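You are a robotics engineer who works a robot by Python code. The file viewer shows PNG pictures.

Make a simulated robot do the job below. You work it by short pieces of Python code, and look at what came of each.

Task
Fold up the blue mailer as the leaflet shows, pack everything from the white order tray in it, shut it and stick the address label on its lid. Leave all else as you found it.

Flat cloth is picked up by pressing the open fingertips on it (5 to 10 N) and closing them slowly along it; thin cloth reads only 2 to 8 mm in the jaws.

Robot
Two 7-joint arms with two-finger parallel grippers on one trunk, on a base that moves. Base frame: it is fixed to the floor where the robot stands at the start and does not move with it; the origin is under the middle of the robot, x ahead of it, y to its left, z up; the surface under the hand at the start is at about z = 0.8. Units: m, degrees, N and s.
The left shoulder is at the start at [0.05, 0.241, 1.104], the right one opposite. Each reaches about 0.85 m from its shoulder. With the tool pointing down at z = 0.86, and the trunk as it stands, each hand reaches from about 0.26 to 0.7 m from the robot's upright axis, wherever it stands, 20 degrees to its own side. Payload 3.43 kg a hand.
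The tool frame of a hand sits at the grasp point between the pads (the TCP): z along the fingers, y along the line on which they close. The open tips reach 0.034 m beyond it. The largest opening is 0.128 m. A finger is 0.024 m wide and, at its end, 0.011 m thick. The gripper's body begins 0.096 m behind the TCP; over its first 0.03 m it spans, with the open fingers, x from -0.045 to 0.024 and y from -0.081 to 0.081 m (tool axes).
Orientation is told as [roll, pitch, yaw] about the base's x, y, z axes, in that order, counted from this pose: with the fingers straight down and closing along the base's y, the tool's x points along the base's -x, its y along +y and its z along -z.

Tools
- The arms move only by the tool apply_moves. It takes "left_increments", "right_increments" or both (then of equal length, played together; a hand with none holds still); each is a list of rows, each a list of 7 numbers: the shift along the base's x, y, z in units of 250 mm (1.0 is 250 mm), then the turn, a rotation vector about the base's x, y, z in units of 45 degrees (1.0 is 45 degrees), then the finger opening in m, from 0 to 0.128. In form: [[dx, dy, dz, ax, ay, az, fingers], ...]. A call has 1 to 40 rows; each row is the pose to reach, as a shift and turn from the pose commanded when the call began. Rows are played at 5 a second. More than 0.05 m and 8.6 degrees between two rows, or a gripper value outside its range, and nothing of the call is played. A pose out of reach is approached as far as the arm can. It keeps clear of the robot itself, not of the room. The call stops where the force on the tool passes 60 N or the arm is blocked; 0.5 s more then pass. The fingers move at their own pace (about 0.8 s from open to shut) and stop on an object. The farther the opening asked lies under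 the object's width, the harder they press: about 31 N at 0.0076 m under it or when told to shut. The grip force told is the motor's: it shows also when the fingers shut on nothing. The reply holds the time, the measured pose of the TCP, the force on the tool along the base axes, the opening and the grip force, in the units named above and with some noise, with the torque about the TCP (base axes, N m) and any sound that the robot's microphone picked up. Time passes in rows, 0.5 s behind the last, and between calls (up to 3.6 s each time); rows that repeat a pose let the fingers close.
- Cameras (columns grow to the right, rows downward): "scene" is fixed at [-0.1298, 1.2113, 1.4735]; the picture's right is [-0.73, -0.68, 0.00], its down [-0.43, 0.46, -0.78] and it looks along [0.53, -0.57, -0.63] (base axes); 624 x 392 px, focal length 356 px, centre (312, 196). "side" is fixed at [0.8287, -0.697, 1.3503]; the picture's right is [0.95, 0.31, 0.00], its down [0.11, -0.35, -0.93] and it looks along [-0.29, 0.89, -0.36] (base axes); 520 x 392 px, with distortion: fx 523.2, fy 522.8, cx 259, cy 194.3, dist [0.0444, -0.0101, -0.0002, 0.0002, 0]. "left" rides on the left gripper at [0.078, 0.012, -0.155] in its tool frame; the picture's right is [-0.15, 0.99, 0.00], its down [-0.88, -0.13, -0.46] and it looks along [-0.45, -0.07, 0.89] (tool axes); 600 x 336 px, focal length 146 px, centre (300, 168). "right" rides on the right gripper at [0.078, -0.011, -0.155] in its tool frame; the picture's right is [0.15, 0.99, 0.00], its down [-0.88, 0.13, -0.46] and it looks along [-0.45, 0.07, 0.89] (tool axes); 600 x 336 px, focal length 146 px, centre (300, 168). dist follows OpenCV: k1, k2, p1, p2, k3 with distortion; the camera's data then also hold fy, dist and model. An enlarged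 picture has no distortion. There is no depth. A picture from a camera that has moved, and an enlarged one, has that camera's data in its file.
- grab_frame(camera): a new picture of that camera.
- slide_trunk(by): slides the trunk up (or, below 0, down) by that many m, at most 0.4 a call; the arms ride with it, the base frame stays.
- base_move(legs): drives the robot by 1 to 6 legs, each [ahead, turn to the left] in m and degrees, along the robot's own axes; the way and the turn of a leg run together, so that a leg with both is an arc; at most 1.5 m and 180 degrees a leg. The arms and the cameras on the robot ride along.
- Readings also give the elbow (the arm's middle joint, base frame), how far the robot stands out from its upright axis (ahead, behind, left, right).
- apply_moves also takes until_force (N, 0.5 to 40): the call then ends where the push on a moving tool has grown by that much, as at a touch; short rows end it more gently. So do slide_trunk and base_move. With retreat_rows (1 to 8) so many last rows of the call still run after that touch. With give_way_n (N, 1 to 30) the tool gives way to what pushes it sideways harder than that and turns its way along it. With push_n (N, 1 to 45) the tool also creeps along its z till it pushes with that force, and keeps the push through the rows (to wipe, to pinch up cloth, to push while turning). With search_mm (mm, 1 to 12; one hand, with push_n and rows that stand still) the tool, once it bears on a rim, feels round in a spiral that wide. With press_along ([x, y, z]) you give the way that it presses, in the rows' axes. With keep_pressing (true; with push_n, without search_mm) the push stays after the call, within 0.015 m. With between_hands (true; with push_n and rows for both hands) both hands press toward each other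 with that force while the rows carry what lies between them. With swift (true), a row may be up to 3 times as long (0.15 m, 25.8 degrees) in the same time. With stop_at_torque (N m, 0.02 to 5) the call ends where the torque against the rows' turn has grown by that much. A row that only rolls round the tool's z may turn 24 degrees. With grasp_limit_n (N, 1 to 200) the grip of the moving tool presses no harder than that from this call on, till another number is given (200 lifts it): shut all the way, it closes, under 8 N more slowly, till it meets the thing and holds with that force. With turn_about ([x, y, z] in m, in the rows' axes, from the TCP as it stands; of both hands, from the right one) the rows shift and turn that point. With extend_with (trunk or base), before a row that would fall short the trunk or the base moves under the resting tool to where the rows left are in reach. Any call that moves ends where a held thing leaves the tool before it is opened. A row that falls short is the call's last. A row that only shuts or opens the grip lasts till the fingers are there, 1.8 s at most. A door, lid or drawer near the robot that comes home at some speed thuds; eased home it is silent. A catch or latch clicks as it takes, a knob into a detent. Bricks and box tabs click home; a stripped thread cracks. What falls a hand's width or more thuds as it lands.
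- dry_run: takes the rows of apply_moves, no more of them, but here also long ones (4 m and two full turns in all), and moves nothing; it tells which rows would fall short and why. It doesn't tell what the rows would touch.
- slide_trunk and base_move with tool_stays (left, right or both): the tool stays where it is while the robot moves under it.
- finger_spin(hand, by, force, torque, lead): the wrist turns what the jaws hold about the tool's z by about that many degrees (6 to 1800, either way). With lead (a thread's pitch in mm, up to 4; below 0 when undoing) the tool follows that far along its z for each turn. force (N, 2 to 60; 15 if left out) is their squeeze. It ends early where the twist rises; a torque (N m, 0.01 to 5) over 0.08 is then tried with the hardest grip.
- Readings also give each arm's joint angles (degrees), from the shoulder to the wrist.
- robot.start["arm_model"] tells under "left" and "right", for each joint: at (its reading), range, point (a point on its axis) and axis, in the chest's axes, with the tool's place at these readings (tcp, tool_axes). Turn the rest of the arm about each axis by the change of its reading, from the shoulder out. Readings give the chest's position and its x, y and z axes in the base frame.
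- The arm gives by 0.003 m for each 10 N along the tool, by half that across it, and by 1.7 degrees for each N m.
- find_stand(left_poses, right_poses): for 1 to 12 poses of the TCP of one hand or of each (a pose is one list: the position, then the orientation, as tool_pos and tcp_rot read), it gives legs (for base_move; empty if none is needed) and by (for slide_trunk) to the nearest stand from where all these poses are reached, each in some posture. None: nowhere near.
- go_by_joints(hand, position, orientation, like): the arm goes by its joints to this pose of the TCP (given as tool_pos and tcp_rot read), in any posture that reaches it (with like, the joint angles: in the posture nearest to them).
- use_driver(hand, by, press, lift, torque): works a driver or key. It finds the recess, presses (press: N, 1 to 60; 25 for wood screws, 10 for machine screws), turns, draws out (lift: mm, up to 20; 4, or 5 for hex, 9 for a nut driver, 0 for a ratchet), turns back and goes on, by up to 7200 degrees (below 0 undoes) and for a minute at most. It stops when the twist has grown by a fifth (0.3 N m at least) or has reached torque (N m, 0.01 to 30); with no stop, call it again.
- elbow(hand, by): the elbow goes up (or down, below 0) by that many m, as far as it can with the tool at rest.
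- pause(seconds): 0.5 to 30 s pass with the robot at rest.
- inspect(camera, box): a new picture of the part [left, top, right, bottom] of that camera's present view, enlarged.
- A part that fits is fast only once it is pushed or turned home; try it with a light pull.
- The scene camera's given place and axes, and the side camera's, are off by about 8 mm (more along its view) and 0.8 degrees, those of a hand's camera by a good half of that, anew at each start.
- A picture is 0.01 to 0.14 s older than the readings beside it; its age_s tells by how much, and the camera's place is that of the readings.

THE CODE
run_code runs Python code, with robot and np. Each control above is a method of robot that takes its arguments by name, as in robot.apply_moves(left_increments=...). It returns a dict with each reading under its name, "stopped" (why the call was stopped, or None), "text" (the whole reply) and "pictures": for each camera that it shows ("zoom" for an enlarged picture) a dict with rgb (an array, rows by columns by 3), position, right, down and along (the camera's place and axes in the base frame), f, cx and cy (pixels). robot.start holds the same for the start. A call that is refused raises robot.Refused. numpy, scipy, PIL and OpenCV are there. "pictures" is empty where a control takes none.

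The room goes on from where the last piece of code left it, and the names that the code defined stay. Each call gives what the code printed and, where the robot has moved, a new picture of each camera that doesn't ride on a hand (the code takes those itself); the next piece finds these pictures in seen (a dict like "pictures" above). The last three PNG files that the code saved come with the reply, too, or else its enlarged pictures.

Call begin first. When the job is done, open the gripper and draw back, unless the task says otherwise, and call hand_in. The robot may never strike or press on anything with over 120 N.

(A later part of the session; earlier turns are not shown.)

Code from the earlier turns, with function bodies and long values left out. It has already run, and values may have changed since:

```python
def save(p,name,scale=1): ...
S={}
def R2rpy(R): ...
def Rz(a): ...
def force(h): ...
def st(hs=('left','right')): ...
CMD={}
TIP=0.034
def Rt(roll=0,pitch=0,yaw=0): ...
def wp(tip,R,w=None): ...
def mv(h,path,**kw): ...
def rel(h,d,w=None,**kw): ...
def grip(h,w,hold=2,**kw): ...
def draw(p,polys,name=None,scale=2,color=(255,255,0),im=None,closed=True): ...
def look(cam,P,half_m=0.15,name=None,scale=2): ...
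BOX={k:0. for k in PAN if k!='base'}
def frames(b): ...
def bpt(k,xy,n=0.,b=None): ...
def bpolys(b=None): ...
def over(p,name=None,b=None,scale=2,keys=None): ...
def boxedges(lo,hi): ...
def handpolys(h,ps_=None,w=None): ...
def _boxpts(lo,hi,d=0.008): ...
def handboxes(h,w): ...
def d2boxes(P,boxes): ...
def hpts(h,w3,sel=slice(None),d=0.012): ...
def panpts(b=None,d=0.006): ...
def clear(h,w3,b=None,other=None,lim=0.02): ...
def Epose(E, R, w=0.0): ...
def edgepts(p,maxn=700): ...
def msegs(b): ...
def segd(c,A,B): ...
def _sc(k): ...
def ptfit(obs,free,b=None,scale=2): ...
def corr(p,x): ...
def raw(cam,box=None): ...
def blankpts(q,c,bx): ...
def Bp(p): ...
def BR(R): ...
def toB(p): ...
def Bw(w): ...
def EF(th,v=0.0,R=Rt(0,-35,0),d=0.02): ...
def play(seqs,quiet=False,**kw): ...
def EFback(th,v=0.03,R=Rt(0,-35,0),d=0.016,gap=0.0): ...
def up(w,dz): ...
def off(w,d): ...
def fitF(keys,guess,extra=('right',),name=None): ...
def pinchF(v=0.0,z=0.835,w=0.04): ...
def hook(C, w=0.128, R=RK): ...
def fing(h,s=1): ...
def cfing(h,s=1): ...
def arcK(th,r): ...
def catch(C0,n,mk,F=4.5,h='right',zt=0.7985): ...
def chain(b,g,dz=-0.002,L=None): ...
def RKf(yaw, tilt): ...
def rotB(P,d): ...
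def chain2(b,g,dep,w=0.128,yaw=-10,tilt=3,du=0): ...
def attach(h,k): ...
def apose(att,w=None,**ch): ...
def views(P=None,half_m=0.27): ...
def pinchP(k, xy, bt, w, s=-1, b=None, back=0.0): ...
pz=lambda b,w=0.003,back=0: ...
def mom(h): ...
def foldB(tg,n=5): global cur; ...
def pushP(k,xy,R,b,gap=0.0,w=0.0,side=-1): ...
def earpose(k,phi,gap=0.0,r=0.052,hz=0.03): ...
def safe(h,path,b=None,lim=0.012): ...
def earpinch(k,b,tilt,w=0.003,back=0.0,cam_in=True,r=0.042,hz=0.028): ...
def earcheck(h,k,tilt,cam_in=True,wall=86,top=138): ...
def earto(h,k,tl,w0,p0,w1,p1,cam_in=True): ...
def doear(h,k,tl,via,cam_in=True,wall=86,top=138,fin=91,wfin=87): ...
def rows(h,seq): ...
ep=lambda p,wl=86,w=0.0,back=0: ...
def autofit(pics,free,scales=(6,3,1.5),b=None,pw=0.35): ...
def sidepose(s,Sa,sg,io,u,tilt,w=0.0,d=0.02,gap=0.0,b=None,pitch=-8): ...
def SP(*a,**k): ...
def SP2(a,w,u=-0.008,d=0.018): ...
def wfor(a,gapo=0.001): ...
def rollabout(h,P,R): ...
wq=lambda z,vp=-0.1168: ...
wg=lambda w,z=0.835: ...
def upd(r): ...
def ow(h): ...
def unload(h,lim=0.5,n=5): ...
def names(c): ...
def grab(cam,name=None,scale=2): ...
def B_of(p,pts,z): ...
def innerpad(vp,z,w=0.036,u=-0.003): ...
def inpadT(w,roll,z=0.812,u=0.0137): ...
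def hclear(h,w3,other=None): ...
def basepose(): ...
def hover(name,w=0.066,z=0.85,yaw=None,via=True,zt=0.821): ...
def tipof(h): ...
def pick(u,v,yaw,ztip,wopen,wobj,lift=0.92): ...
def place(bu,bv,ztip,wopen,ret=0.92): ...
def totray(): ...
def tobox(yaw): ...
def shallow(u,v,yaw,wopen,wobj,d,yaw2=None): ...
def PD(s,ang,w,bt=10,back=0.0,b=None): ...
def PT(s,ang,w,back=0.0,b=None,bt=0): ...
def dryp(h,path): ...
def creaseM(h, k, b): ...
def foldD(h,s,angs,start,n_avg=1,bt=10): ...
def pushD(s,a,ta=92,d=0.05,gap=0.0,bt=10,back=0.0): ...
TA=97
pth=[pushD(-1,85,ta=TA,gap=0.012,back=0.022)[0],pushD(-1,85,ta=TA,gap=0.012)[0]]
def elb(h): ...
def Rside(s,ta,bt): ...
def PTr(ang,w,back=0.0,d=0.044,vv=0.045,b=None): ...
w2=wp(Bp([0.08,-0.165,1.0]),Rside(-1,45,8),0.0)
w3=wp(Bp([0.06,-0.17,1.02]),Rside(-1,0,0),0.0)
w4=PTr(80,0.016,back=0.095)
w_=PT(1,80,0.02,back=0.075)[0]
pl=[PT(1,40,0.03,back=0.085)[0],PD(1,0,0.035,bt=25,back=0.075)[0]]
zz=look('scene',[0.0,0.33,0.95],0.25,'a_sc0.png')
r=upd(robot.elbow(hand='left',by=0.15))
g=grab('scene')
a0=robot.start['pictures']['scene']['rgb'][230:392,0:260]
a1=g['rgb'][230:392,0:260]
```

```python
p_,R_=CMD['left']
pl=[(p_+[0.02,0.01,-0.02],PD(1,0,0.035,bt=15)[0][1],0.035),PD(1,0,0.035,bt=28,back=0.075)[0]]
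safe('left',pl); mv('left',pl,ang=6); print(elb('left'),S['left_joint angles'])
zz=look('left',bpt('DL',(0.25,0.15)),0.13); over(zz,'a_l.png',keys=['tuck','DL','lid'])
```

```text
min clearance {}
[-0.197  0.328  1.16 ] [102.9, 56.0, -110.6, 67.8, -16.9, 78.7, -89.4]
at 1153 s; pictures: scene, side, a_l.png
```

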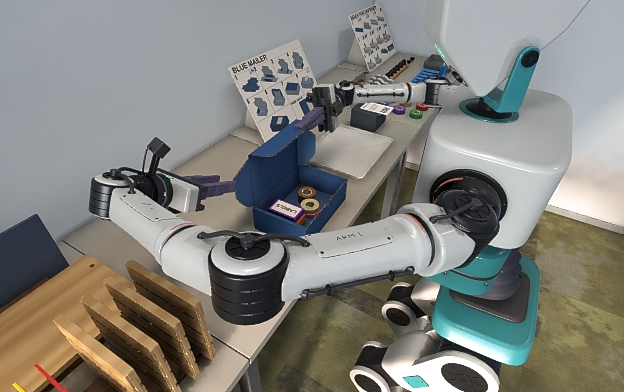

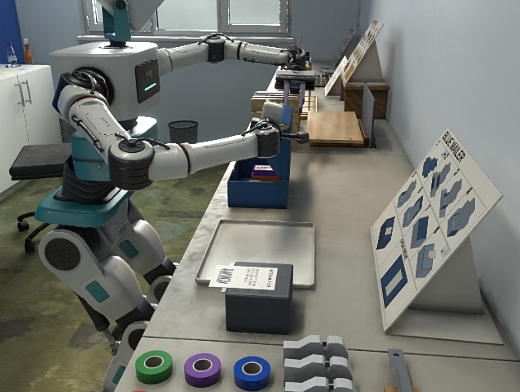

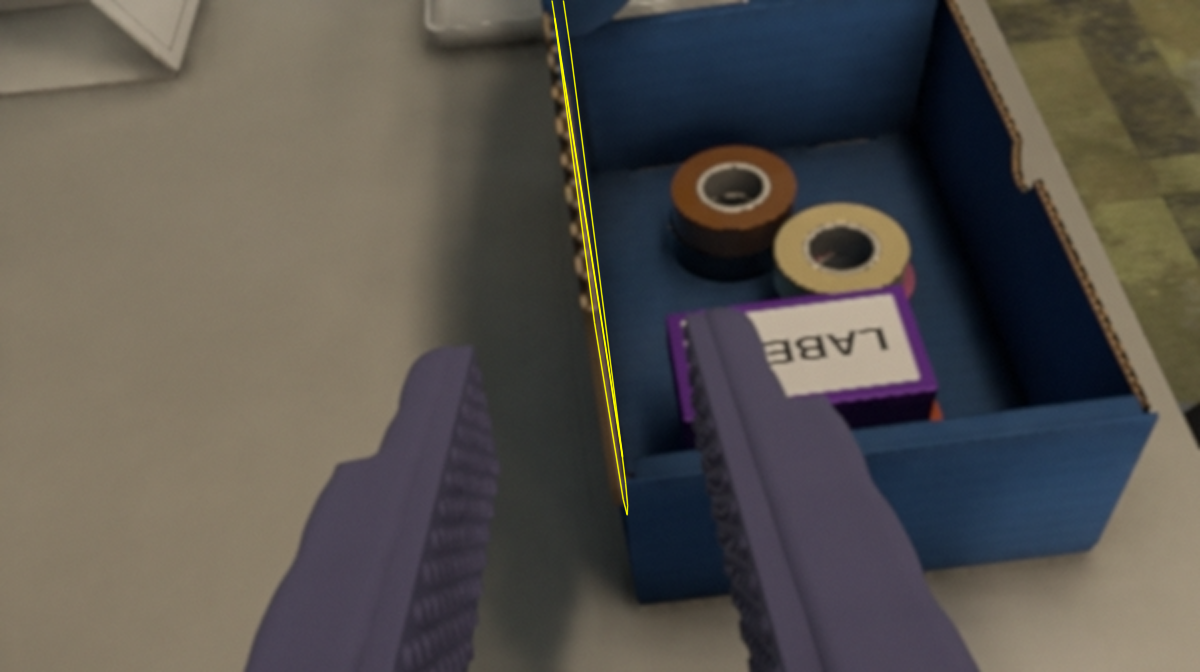

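```python
BT=28
print(dryp('left',[PD(1,0,0.035,bt=BT)[0]]+[PD(1,a,0.0,bt=BT)[0] for a in (20,40,60,80,90,100,110)]))
for a in (60,95,110):
    w_,bb=PD(1,a,0.003,bt=BT); print(a,clear('left',w_,bb))
mv('left',PD(1,0,0.035,bt=BT)[0],step=0.012); grip('left',0.0,hold=4); print(ow('left'),force('left').round(1),force('right').round(1),elb('left'))
ok=foldD('left',1,(20,45,65,80,95),0,bt=BT)
st()
```

```text
('every row is in reach', 8)
60 {'lid.f': 16, 'DL.f': 1}
95 {'lid.f': 15, 'DL.f': 1}
110 {'hand': 56, 'lid.f': 11, 'DL.f': 1}
0.0023 [-0.3 -0.5 -0.4] [ 0.4  0.6 -0.2] [-0.183  0.316  1.151]
20 M 0.052 F [-0.8  0.7 -0.4] Fo [ 1.2 -1.4 -0.2] 0.0023 elbow [-0.24  0.35  1.16] 
45 M 0.162 F [-0.5  2.1 -0.8] Fo [ 0.5 -2.1  1. ] 0.0023 elbow [-0.27  0.37  1.19] 
65 M 0.108 F [0.3 2.5 0.6] Fo [ 1.2 -0.3  0.3] 0.0023 elbow [-0.24  0.35  1.16] 
80 M 0.007 F [-1.4  0.5 -0.3] Fo [ 0.8 -2.6  0.2] 0.0023 elbow [-0.17  0.31  1.17] 
95 M 0.086 F [-0.7  1.9  2.8] Fo [ 0.9 -3.4 -0.2] 0.0023 elbow [-0.12  0.23  1.17] 
left tcp [ 0.0477 -0.038   0.9851] tip [ 0.0772 -0.0352  0.9684] rpy [  -0.3   60.6 -174.8] F [-0.7  1.9  2.8] M [-0.03 -0.09  0.02] w 0.0023 g 30.9 q [101, 33, -106, 136, -147, 98, 110]
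right tcp [ 0.0548 -0.2153  1.039 ] tip [ 0.0547 -0.1813  1.0389] rpy [ -89.9  -12.2 -179.8] F [ 0.9 -3.4 -0.2] M [-0.08 -0.   -0.09] w 0.0022 g 31.2 q [64, 50, -69, 93, -17, 51, 14]
at 1164 s; pictures: scene, side
```

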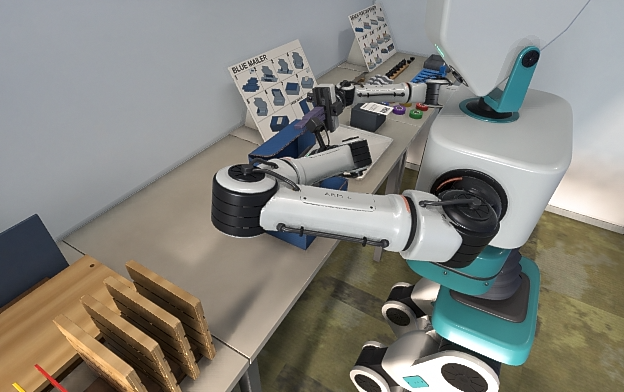

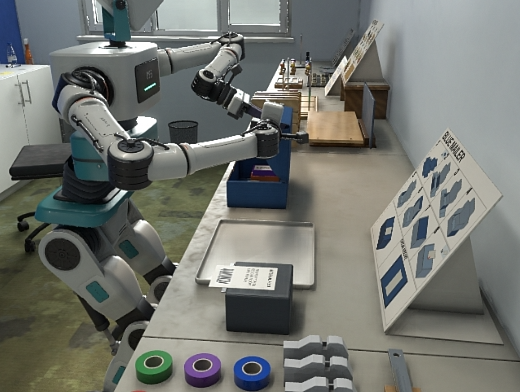

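```python
ok=foldD('left',1,(80,66),95,bt=BT)
grip('left',0.02,hold=3)
mv('left',PD(1,66,0.02,bt=BT,back=0.062)[0],step=0.012)
BOX['DL']=65
def pushD2(s,a,ta,bt,d=0.045,gap=0.0,back=0.0,fu=0.24):
    n='DL' if s>0 else 'DR'; bb=dict(BOX,**{n:a}); Rk,t=frames(bb)[n]; o=-Rk[:,2]
    R_=PD(s,ta,0.0,bt=bt)[0][1]
    C=Rk@np.array([fu,s*(0.108145+d),0])+t+o*(0.0015+gap-0.001)
    tip=C+0.011*R_[:,1]*np.sign(R_[:,1]@o)+o*0.012*abs(R_[:,0]@o)
    return wp(tip-back*R_[:,2],R_,0.0),bb
TA,BP=60,22
pth=[pushD2(1,65,TA,BP,gap=0.012,back=0.035)[0],pushD2(1,65,TA,BP,gap=0.012)[0]]
safe('left',pth); print(dryp('left',pth+[pushD2(1,a,TA,BP)[0] for a in (70,90,110,125,138)]))
for a in (70,100,120,138):
    w_,bb=pushD2(1,a,TA,BP); print(a,clear('left',w_,bb))
zz=look('left',bpt('DL',(0.25,0.15)),0.13); over(zz,'a_l.png',keys=['tuck','DL','lid'])
```

```text
80 M 0.110 F [-1.7  3.9  2.6] Fo [ 0.1 -3.4  0.2] 0.0023 elbow [-0.17  0.3   1.16] 
66 M -0.029 F [-0.6  2.8  2.8] Fo [-0.5 -3.7  0.5] 0.0023 elbow [-0.23  0.35  1.16] 
Traceback (most recent call last):
  File "code157", line 4, in <module>
    mv('left',PD(1,66,0.02,bt=BT,back=0.062)[0],step=0.012)
    ~~^^^^^^^^^^^^^^^^^^^^^^^^^^^^^^^^^^^^^^^^^^^^^^^^^^^^^
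  File "code8", line 61, in mv
    def mv(h,path,**kw): return go(**{h:path},**kw)
                                ~~^^^^^^^^^^^^^^^^^
  File "code13", line 12, in go
    if not ok: raise Short(t)
               ^^^^^^^^^^^^^^
Short: left hand would fall short: row 3, 4, 5, 6 (row 3: joint 4 at its end (1 is at the shoulder); short by 0.006 m and 0.0 degrees; the last pose is in reach with the trunk moved by -0.15 m; with extend_with the robot looks for a place from which the rows are in reach)
at 1168 s; pictures: scene, side
```

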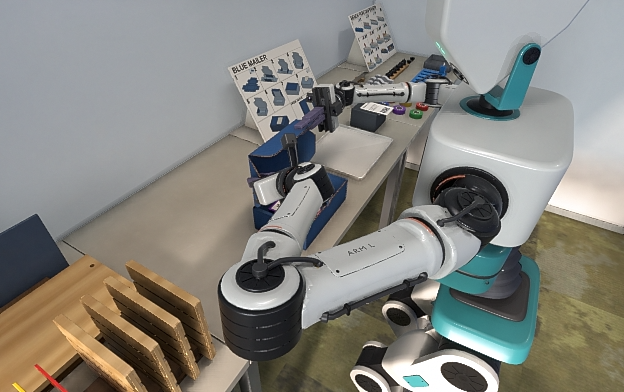

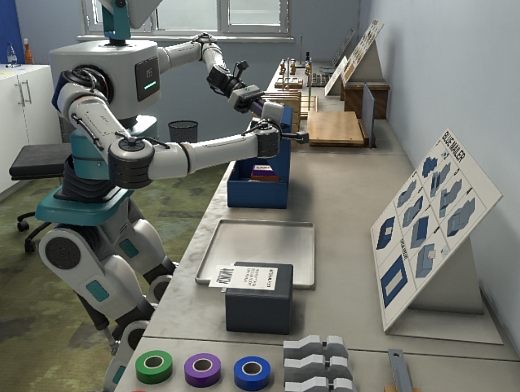

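```python
BOX['DL']=65
pth=[PD(1,66,0.02,bt=36,back=0.025)[0],PD(1,66,0.02,bt=45,back=0.055)[0],PD(1,66,0.02,bt=50,back=0.08)[0]]
safe('left',pth); 
def pushD2(s,a,ta,bt,d=0.045,gap=0.0,back=0.0,fu=0.24):
    n='DL' if s>0 else 'DR'; bb=dict(BOX,**{n:a}); Rk,t=frames(bb)[n]; o=-Rk[:,2]
    R_=PD(s,ta,0.0,bt=bt)[0][1]
    C=Rk@np.array([fu,s*(0.108145+d),0])+t+o*(0.0015+gap-0.001)
    tip=C+0.011*R_[:,1]*np.sign(R_[:,1]@o)+o*0.012*abs(R_[:,0]@o)
    return wp(tip-back*R_[:,2],R_,0.0),bb
TA,BP=50,25
p2=[off(wp(pth[-1][0]+TIP*pth[-1][1][:,2],pth[-1][1],0.0),[0.03,0.03,-0.01]),pushD2(1,65,TA,BP,gap=0.014)[0]]
print(dryp('left',pth+p2+[pushD2(1,a,TA,BP)[0] for a in (70,90,110,125,138)]))
safe('left',pth+p2)
for a in (70,100,120,138):
    w_,bb=pushD2(1,a,TA,BP); print(a,clear('left',w_,bb))
```

```text
min clearance {'DL.f': 9}
('every row is in reach', 11)
min clearance {'DL.f': 9}
70 {'DL.f': 1}
100 {'DL.f': 1}
120 {'DL.f': 2}
138 {'lid.f': 17, 'DL.f': 1}
at 1168 s; pictures: scene, side
```

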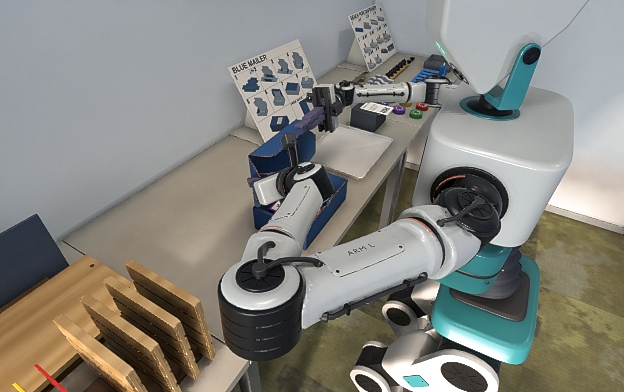

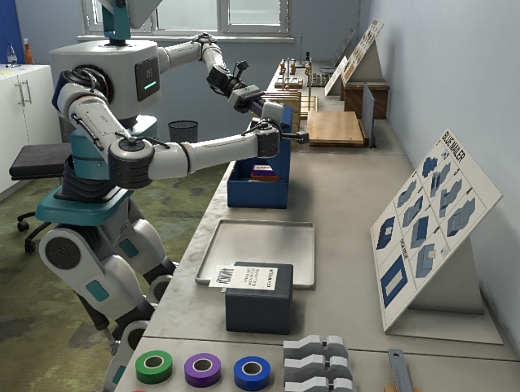

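```python
mv('left',pth,step=0.012,ang=5); print(elb('left'))
mv('left',p2[0],step=0.012,hold=2); mv('left',p2[1],step=0.012,ang=5); print(elb('left'),force('left').round(1))
for a in (70,80,90,100,110,120,130,138):
    w_,bb=pushD2(1,a,TA,BP); r=mv('left',w_,step=0.004,hold=1); print(a,force('left').round(1),force('right').round(1),elb('left'))
zz=look('left',bpt('DL',(0.24,0.13)),0.15); over(zz,'a_l0.png',b=dict(BOX,DL=138),keys=['DL','lid','tuck'])
mv('left',[pushD2(1,a,TA,BP)[0] for a in (125,110,95)]+[pushD2(1,90,TA,BP,gap=0.025)[0]],step=0.006)
BOX['DL']=94
zz=look('left',bpt('DL',(0.24,0.15)),0.15); over(zz,'a_l.png',keys=['DL','lid','tuck'])
```

```text
[-0.245  0.34   1.228]
[-0.313  0.381  1.138] [-1.1  0.1  0.8]
70 [ 0.   0.7 -0.3] [ 0.4 -0.6  0.4] [-0.306  0.382  1.134]
80 [ 0.4  1.9 -0.6] [ 0.1 -0.9 -0.1] [-0.301  0.379  1.139]
90 [ 0.7  1.9 -0.5] [-0.7 -1.9 -0.2] [-0.299  0.377  1.139]
100 [0.5 2.  1. ] [-1.2 -2.5 -0.6] [-0.289  0.376  1.134]
110 [1.6 3.  0.3] [ 0.1 -1.3  0.7] [-0.282  0.371  1.139]
120 [0.1 2.8 0.8] [-1.3 -2.  -0.3] [-0.272  0.37   1.133]
130 [-0.3  3.5  0.9] [ 1.  -2.5  0.6] [-0.258  0.364  1.132]
138 [-1.6  4.2 -0.3] [-0.3 -4.1 -0.3] [-0.257  0.366  1.135]
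at 1183 s; pictures: scene, side, a_l0.png, a_l.png
```

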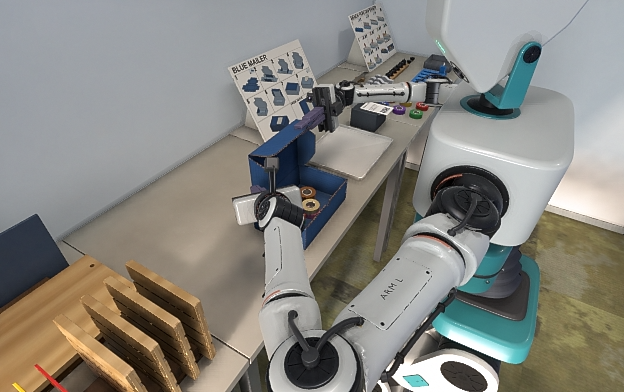

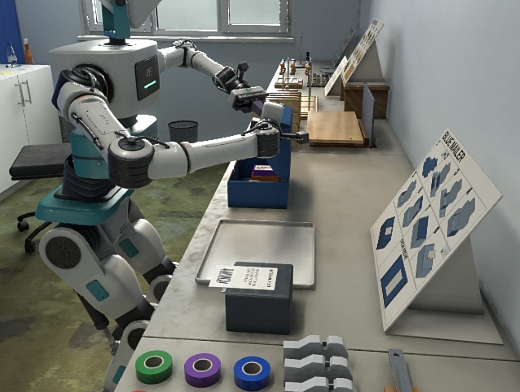

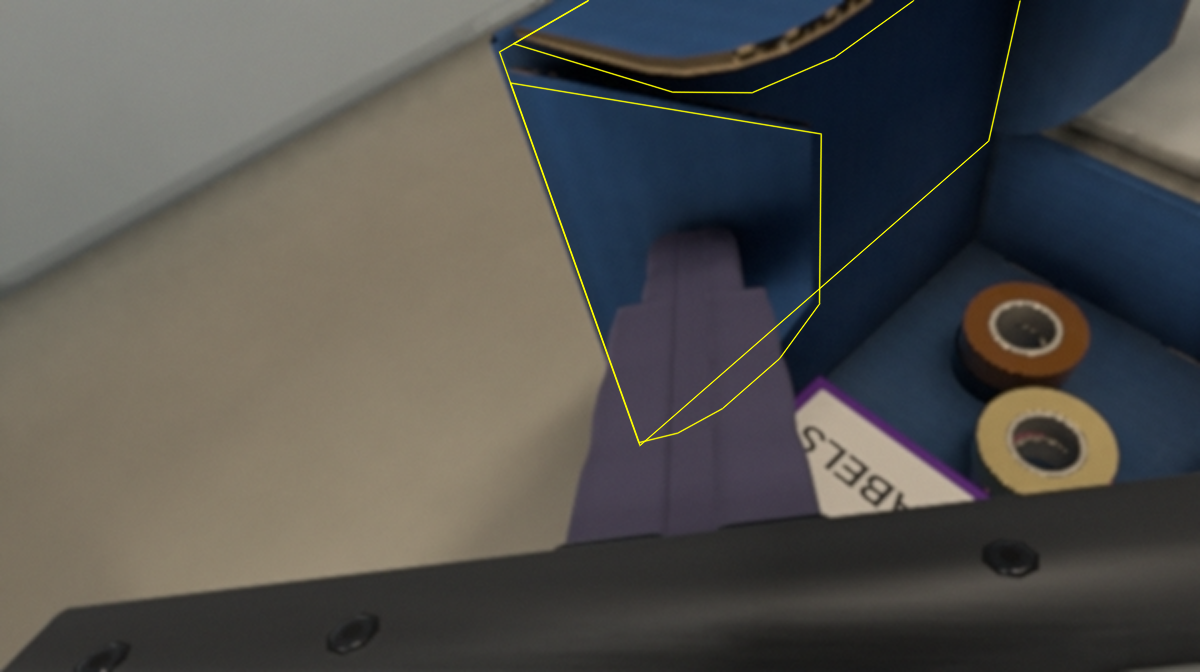

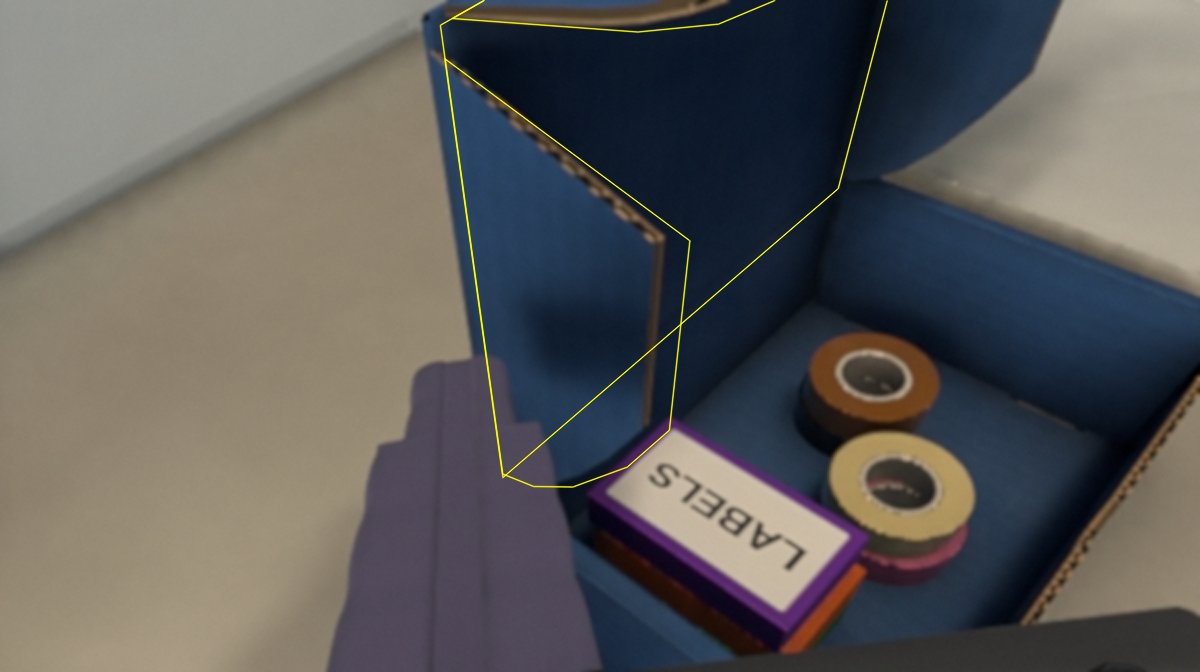

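```python
p_,R_=CMD['left']
wv=wp(Bp([-0.03,0.122,1.06]),BR(Rt(0,10,180)),0.0)
pl=[(p_+[0.0,0.03,0.05],Rt(0,35,150),0.0),wv]
safe('left',pl); print(dryp('left',pl)); mv('left',pl,ang=6); print(elb('left'))
zz=look('left',bpt('DL',(0.27,0.14)),0.14); print(toB(zz['position']))
draw(zz,[bpolys(dict(BOX,DL=a))['DL'] for a in (85,95)],'a_l.png',2); save(zz,'a_l0.png',2)
```

```text
min clearance {}
('every row is in reach', 4)
[-0.193  0.249  1.306]
[0.012033   0.11429683 1.25262606]
at 1186 s; pictures: scene, side, a_l.png, a_l0.png
```

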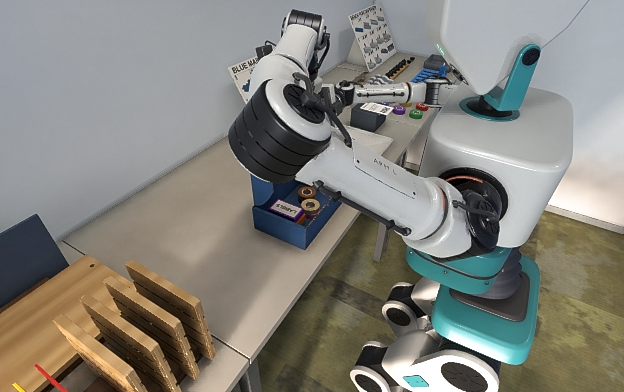

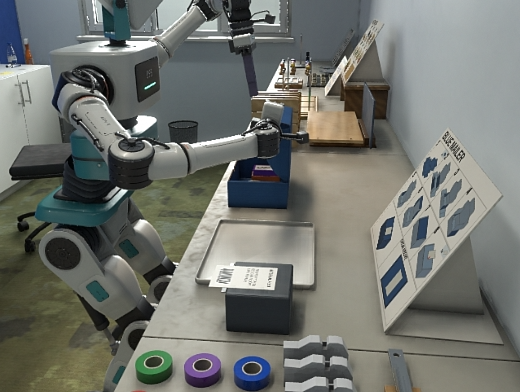

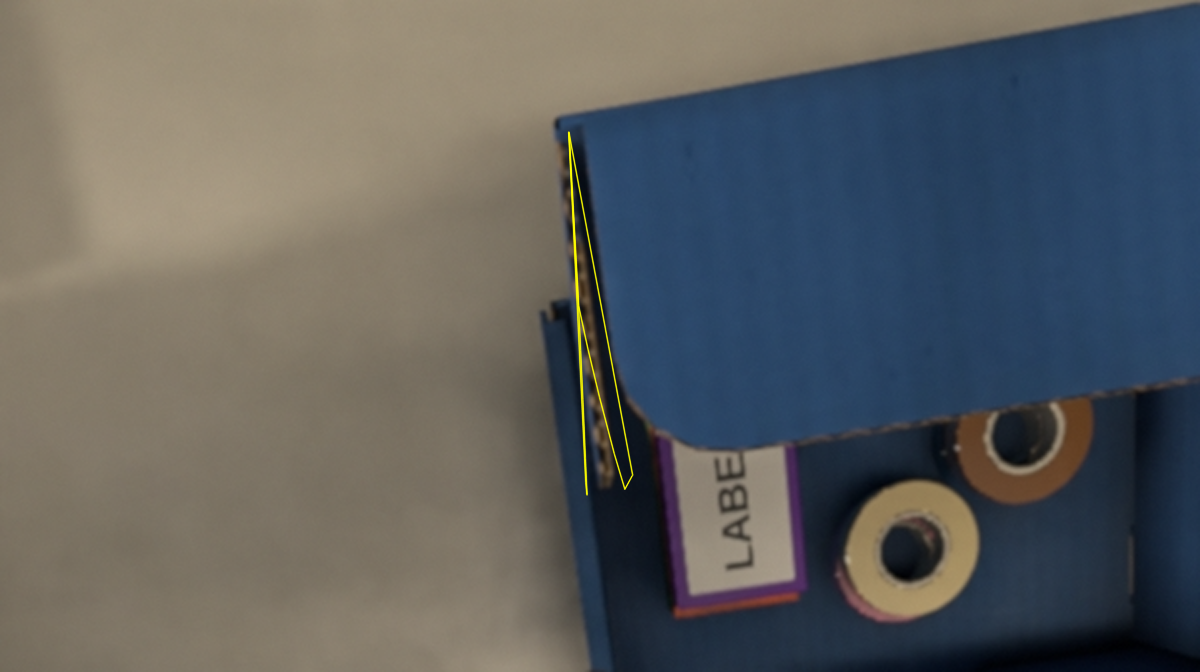

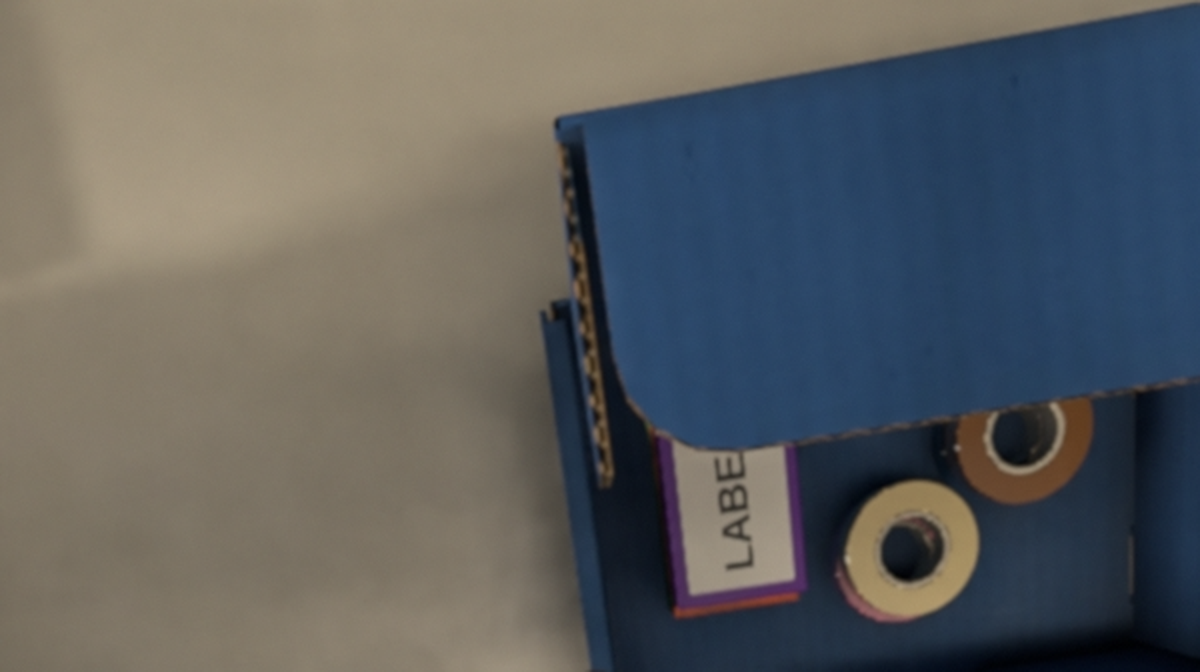

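```python
BOX.update(DL=91)
mv('left',wp(Bp([-0.07,0.19,1.05]),BR(Rt(0,0,180)),0.0)); print(elb('left'))
att=attach('right','tuck')
print(dryp('right',[apose(att,0.0,lid=a) for a in (10,20,30,40,50)]))
for a in (25,50): print(a,clear('right',apose(att,0.003,lid=a),dict(BOX,lid=a)))
prev=BOX['lid']
for a in (8,14,18,22,26,30,35):
    r=mv('right',[apose(att,0.0,lid=x) for x in np.linspace(prev,a,3)[1:]],step=0.006,ang=3,hold=1); prev=a; BOX['lid']=a
    print(a,'M %.2f'%creaseM('right','lid',BOX),force('right').round(1),mom('right').round(2),elb('right'))
    if np.linalg.norm(force('right'))>8: break
zz=look('left',Bp([0.04,0.11,0.89]),0.12,'a_l.png')
zz=look('side',Bp([0.02,-0.11,0.92]),0.16); over(zz,'a_s.png')
```

```text
[-0.219  0.297  1.28 ]
('every row is in reach', 5)
25 {'tuck.f': 1, 'DR.f': 9}
50 {'tuck.f': 1, 'DR.f': 9}
8 M -0.01 [-0.3  0.3 -0.1] [-0.03  0.05 -0.03] [-0.198 -0.635  1.032]
14 M 0.02 [-0.2  1.4  0.8] [ 0.11 -0.02  0.02] [-0.218 -0.644  1.026]
18 M -0.10 [-0.  -1.1 -0.8] [-0.06 -0.02 -0.07] [-0.221 -0.645  1.021]
22 M 0.08 [ 0.3 -0.7  0.5] [-0.02 -0.01  0.07] [-0.232 -0.648  1.016]
26 M 0.15 [ 0.4 -0.3  0.4] [-0.02  0.05  0.02] [-0.236 -0.651  1.011]
30 M 0.07 [-0.5  1.2  1.4] [-0.06 -0.05 -0.01] [-0.243 -0.653  1.009]
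35 M 0.42 [ 1.4 -0.3  2.6] [ 0.14 -0.07 -0.04] [-0.252 -0.655  1.003]
at 1195 s; pictures: scene, side, a_l.png, a_s.png
```

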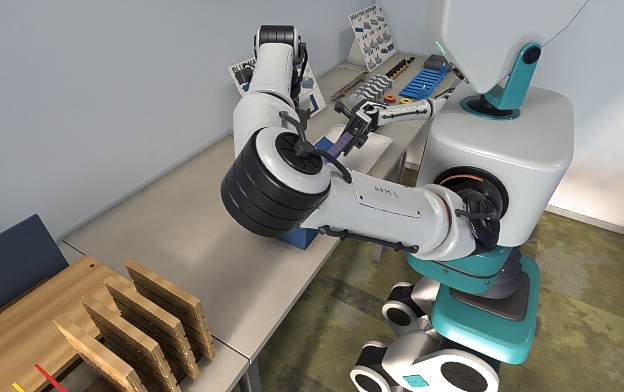

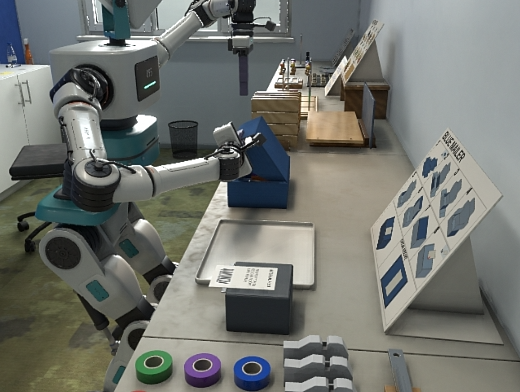

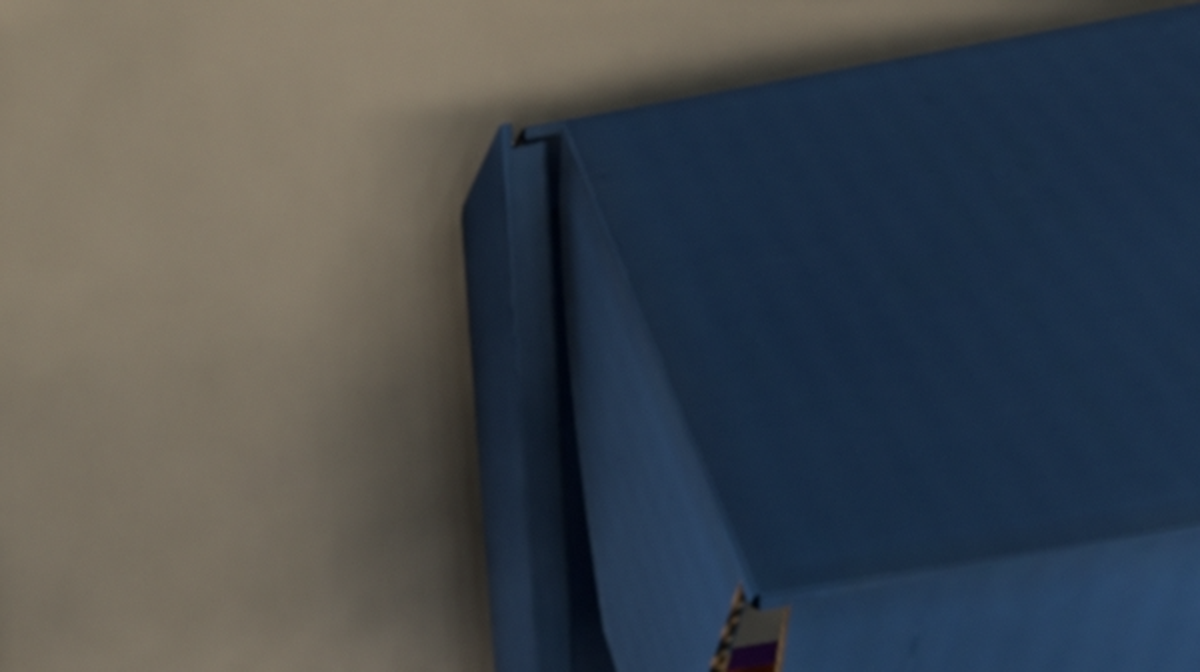

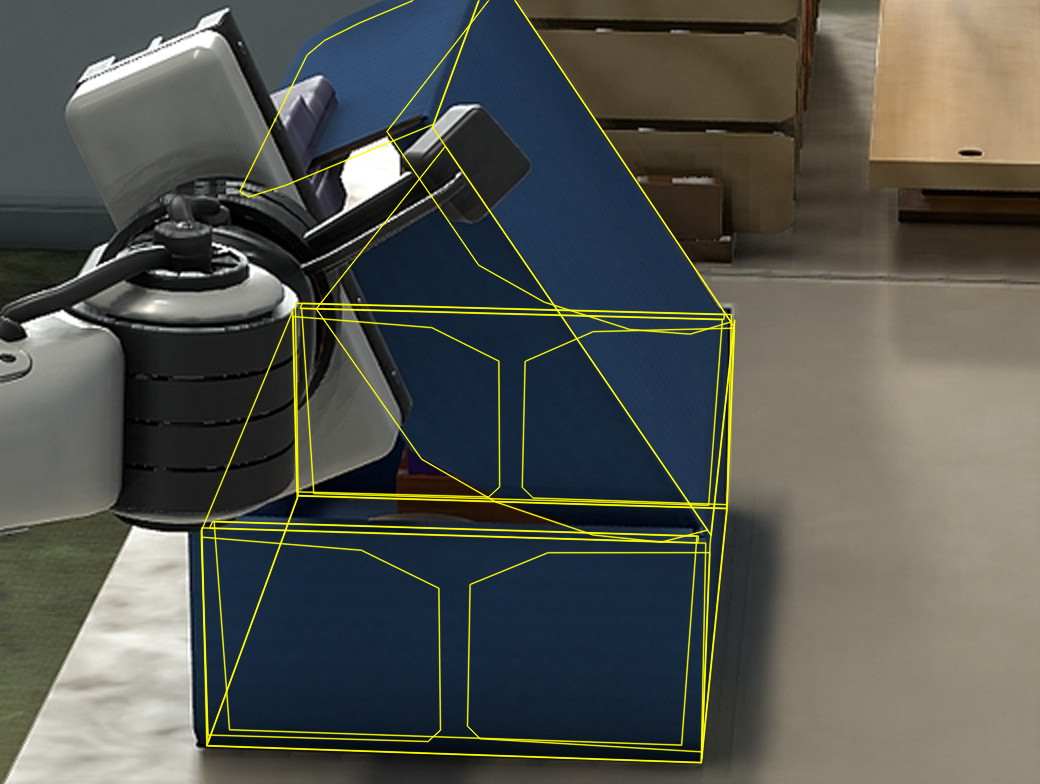

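```python
for a in (40,44,48,52):
    r=mv('right',[apose(att,0.0,lid=x) for x in np.linspace(prev,a,3)[1:]],step=0.006,ang=3,hold=1); prev=a; BOX['lid']=a
    print(a,'M %.2f'%creaseM('right','lid',BOX),force('right').round(1),mom('right').round(2),elb('right'))
    if np.linalg.norm(force('right'))>8: break
def Vpose(th,ph,v=0.015,d=0.040,e=0.065,g1=0.0,g2=0.0,b=None):
    bb=dict(b or BOX,lid=th,tuck=ph)
    P1=bpt('lid',(0.306-e,v),-0.0015-g1,bb); P2=bpt('tuck',(0.306+d,v),-0.0015-g2,bb)
    y=(P1-P2); w=np.linalg.norm(y); y/=w
    x=BR(np.eye(3))@np.array([0,1.,0]); z=np.cross(x,y)
    R_=np.column_stack([x,y,z])
    return wp((P1+P2)/2,R_,w),bb
for th,ph in ((52,80),(52,108),(60,108),(70,108)):
    w_,bb=Vpose(th,ph); print(th,ph,R2rpy(w_[1]).round(1),round(w_[2],4),clear('left',w_,bb))
zz=look('left',Bp([-0.02,0.11,0.89]),0.16); over(zz,'a_l.png')
```

```text
40 M 0.02 [-1.1 -0.7  1.4] [ 0.11 -0.07  0.04] [-0.258 -0.656  0.994]
44 M 0.25 [-1.1 -2.2  3.4] [ 0.14 -0.15  0.02] [-0.264 -0.655  0.994]
48 M 0.19 [0.  1.  1.7] [ 0.08 -0.07 -0.02] [-0.271 -0.654  0.981]
52 M 0.06 [-1.9  0.9  1.2] [ 0.04  0.   -0.07] [-0.276 -0.652  0.977]
52 80 [-10.    0.  -89.4] 0.0839 {'hand': 43, 'lid.f': 1, 'tuck.f': 2}
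52 108 [ -2.5   0.  -89.4] 0.0673 {'hand': 43, 'lid.f': 2, 'tuck.f': 2}
60 108 [  5.5   0.  -89.4] 0.0673 {'hand': 43, 'lid.f': 1, 'tuck.f': 3}
70 108 [ 15.5   0.  -89.4] 0.0673 {'hand': 43, 'F.f': 14, 'lid.f': 1, 'tuck.f': 3}
at 1199 s; pictures: scene, side, a_l.png
```

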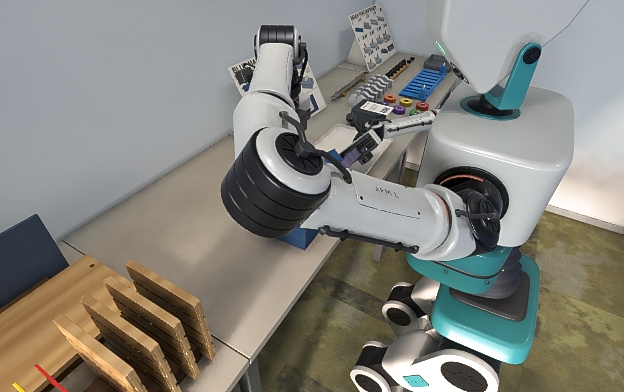

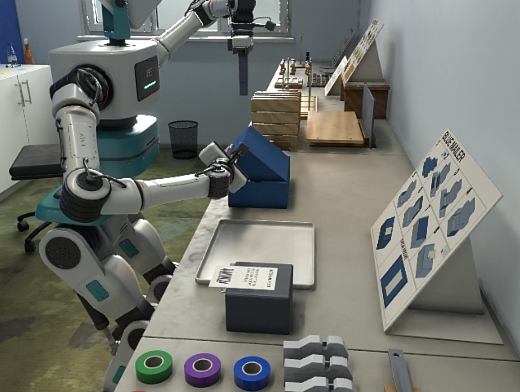

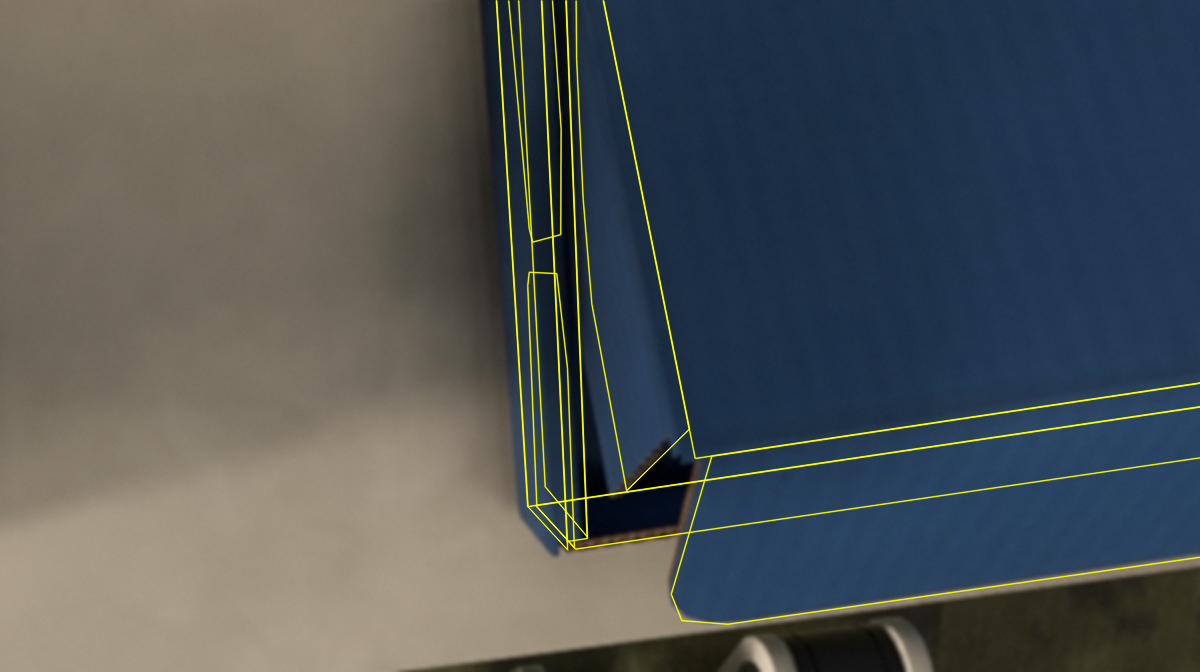

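```python
def VL(*a,**k):
    w_,bb=Vpose(*a,**k); return (w_[0],w_[1]@Rz(180),w_[2])
wa=VL(52,80,g1=0.004,g2=0.006)
pl=[wp([-0.07,0.0,1.05],Rt(0,0,130),0.09),off(wa,[0,0,0.06]),wa]
safe('left',pl); print(dryp('left',pl+[VL(52,108),VL(60,108),VL(72,108)]))
mv('left',pl[:2],ang=7); mv('left',pl[2],step=0.008); print(force('left').round(1),force('right').round(1),elb('left'))
mv('left',VL(52,80),step=0.002,hold=2); print(force('left').round(1),force('right').round(1),ow('left'))
zz=look('scene',Bp([-0.05,0.02,0.93]),0.2); over(zz,'a_sc.png')
zz=look('right',Bp([-0.06,0.0,0.93]),0.16); over(zz,'a_r.png')
```

```text
min clearance {'hand': 43, 'lid.f': 5, 'tuck.f': 8}
('every row is in reach', 10)
[ 0.  -0.4 -0.2] [-1.3  0.4  1.3] [-0.094  0.146  1.216]
[-0.1  0.7  2.1] [-0.6  0.4 -0.3] 0.0842
at 1205 s; pictures: scene, side, a_sc.png, a_r.png
```

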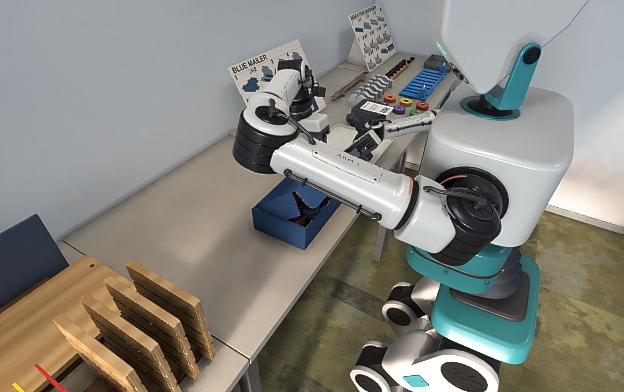

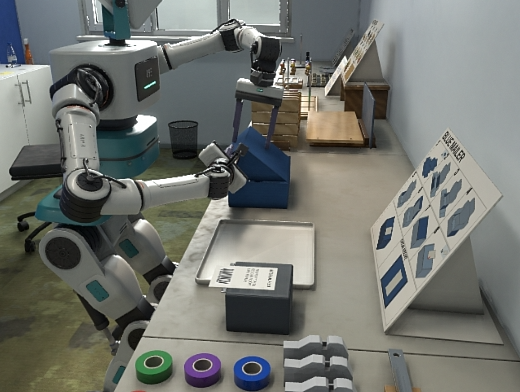

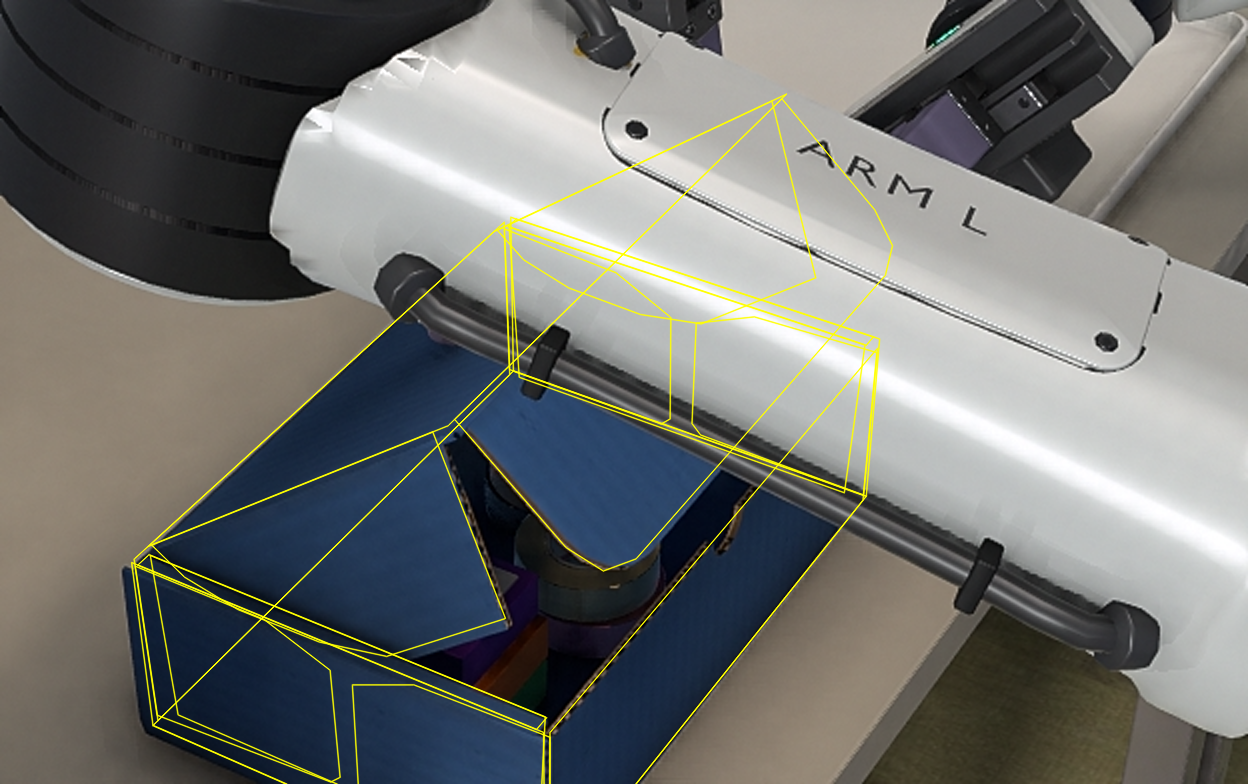

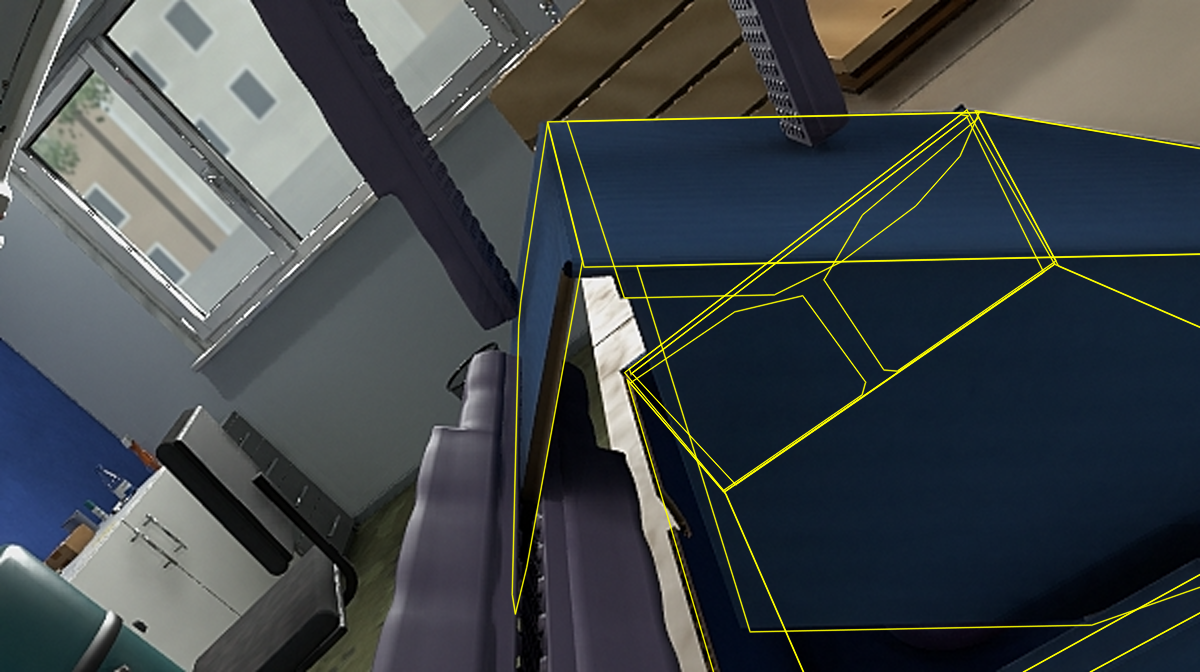

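```python
grip('right',0.012,hold=3); print(force('left').round(1),force('right').round(1))
p_,R_=CMD['right']
r=mv('right',(p_-0.105*R_[:,2],R_,0.012),step=0.01); print(force('left').round(1),force('right').round(1),elb('right'))
wo=wp([-0.050,-0.31,0.905],Rt(0,78,-90),0.11)
safe('right',wo); mv('right',wo,ang=6,hold=2); print(elb('right'))
zz=look('right',Bp([-0.055,-0.10,0.91]),0.15); over(zz,'a_r.png'); save(zz,'a_r0.png',2); print(toB(zz['position']))
```

```text
[ 0.5 -0.4  1.9] [ 0.3 -0.3 -0.7]
[ 0.5 -0.2  1.6] [-0.1  0.   0.3] [-0.314 -0.687  1.022]
min clearance {}
[-0.319 -0.69   1.024]
[-0.08513133 -0.33369098  1.01699577]
at 1211 s; pictures: scene, side, a_r.png, a_r0.png
```

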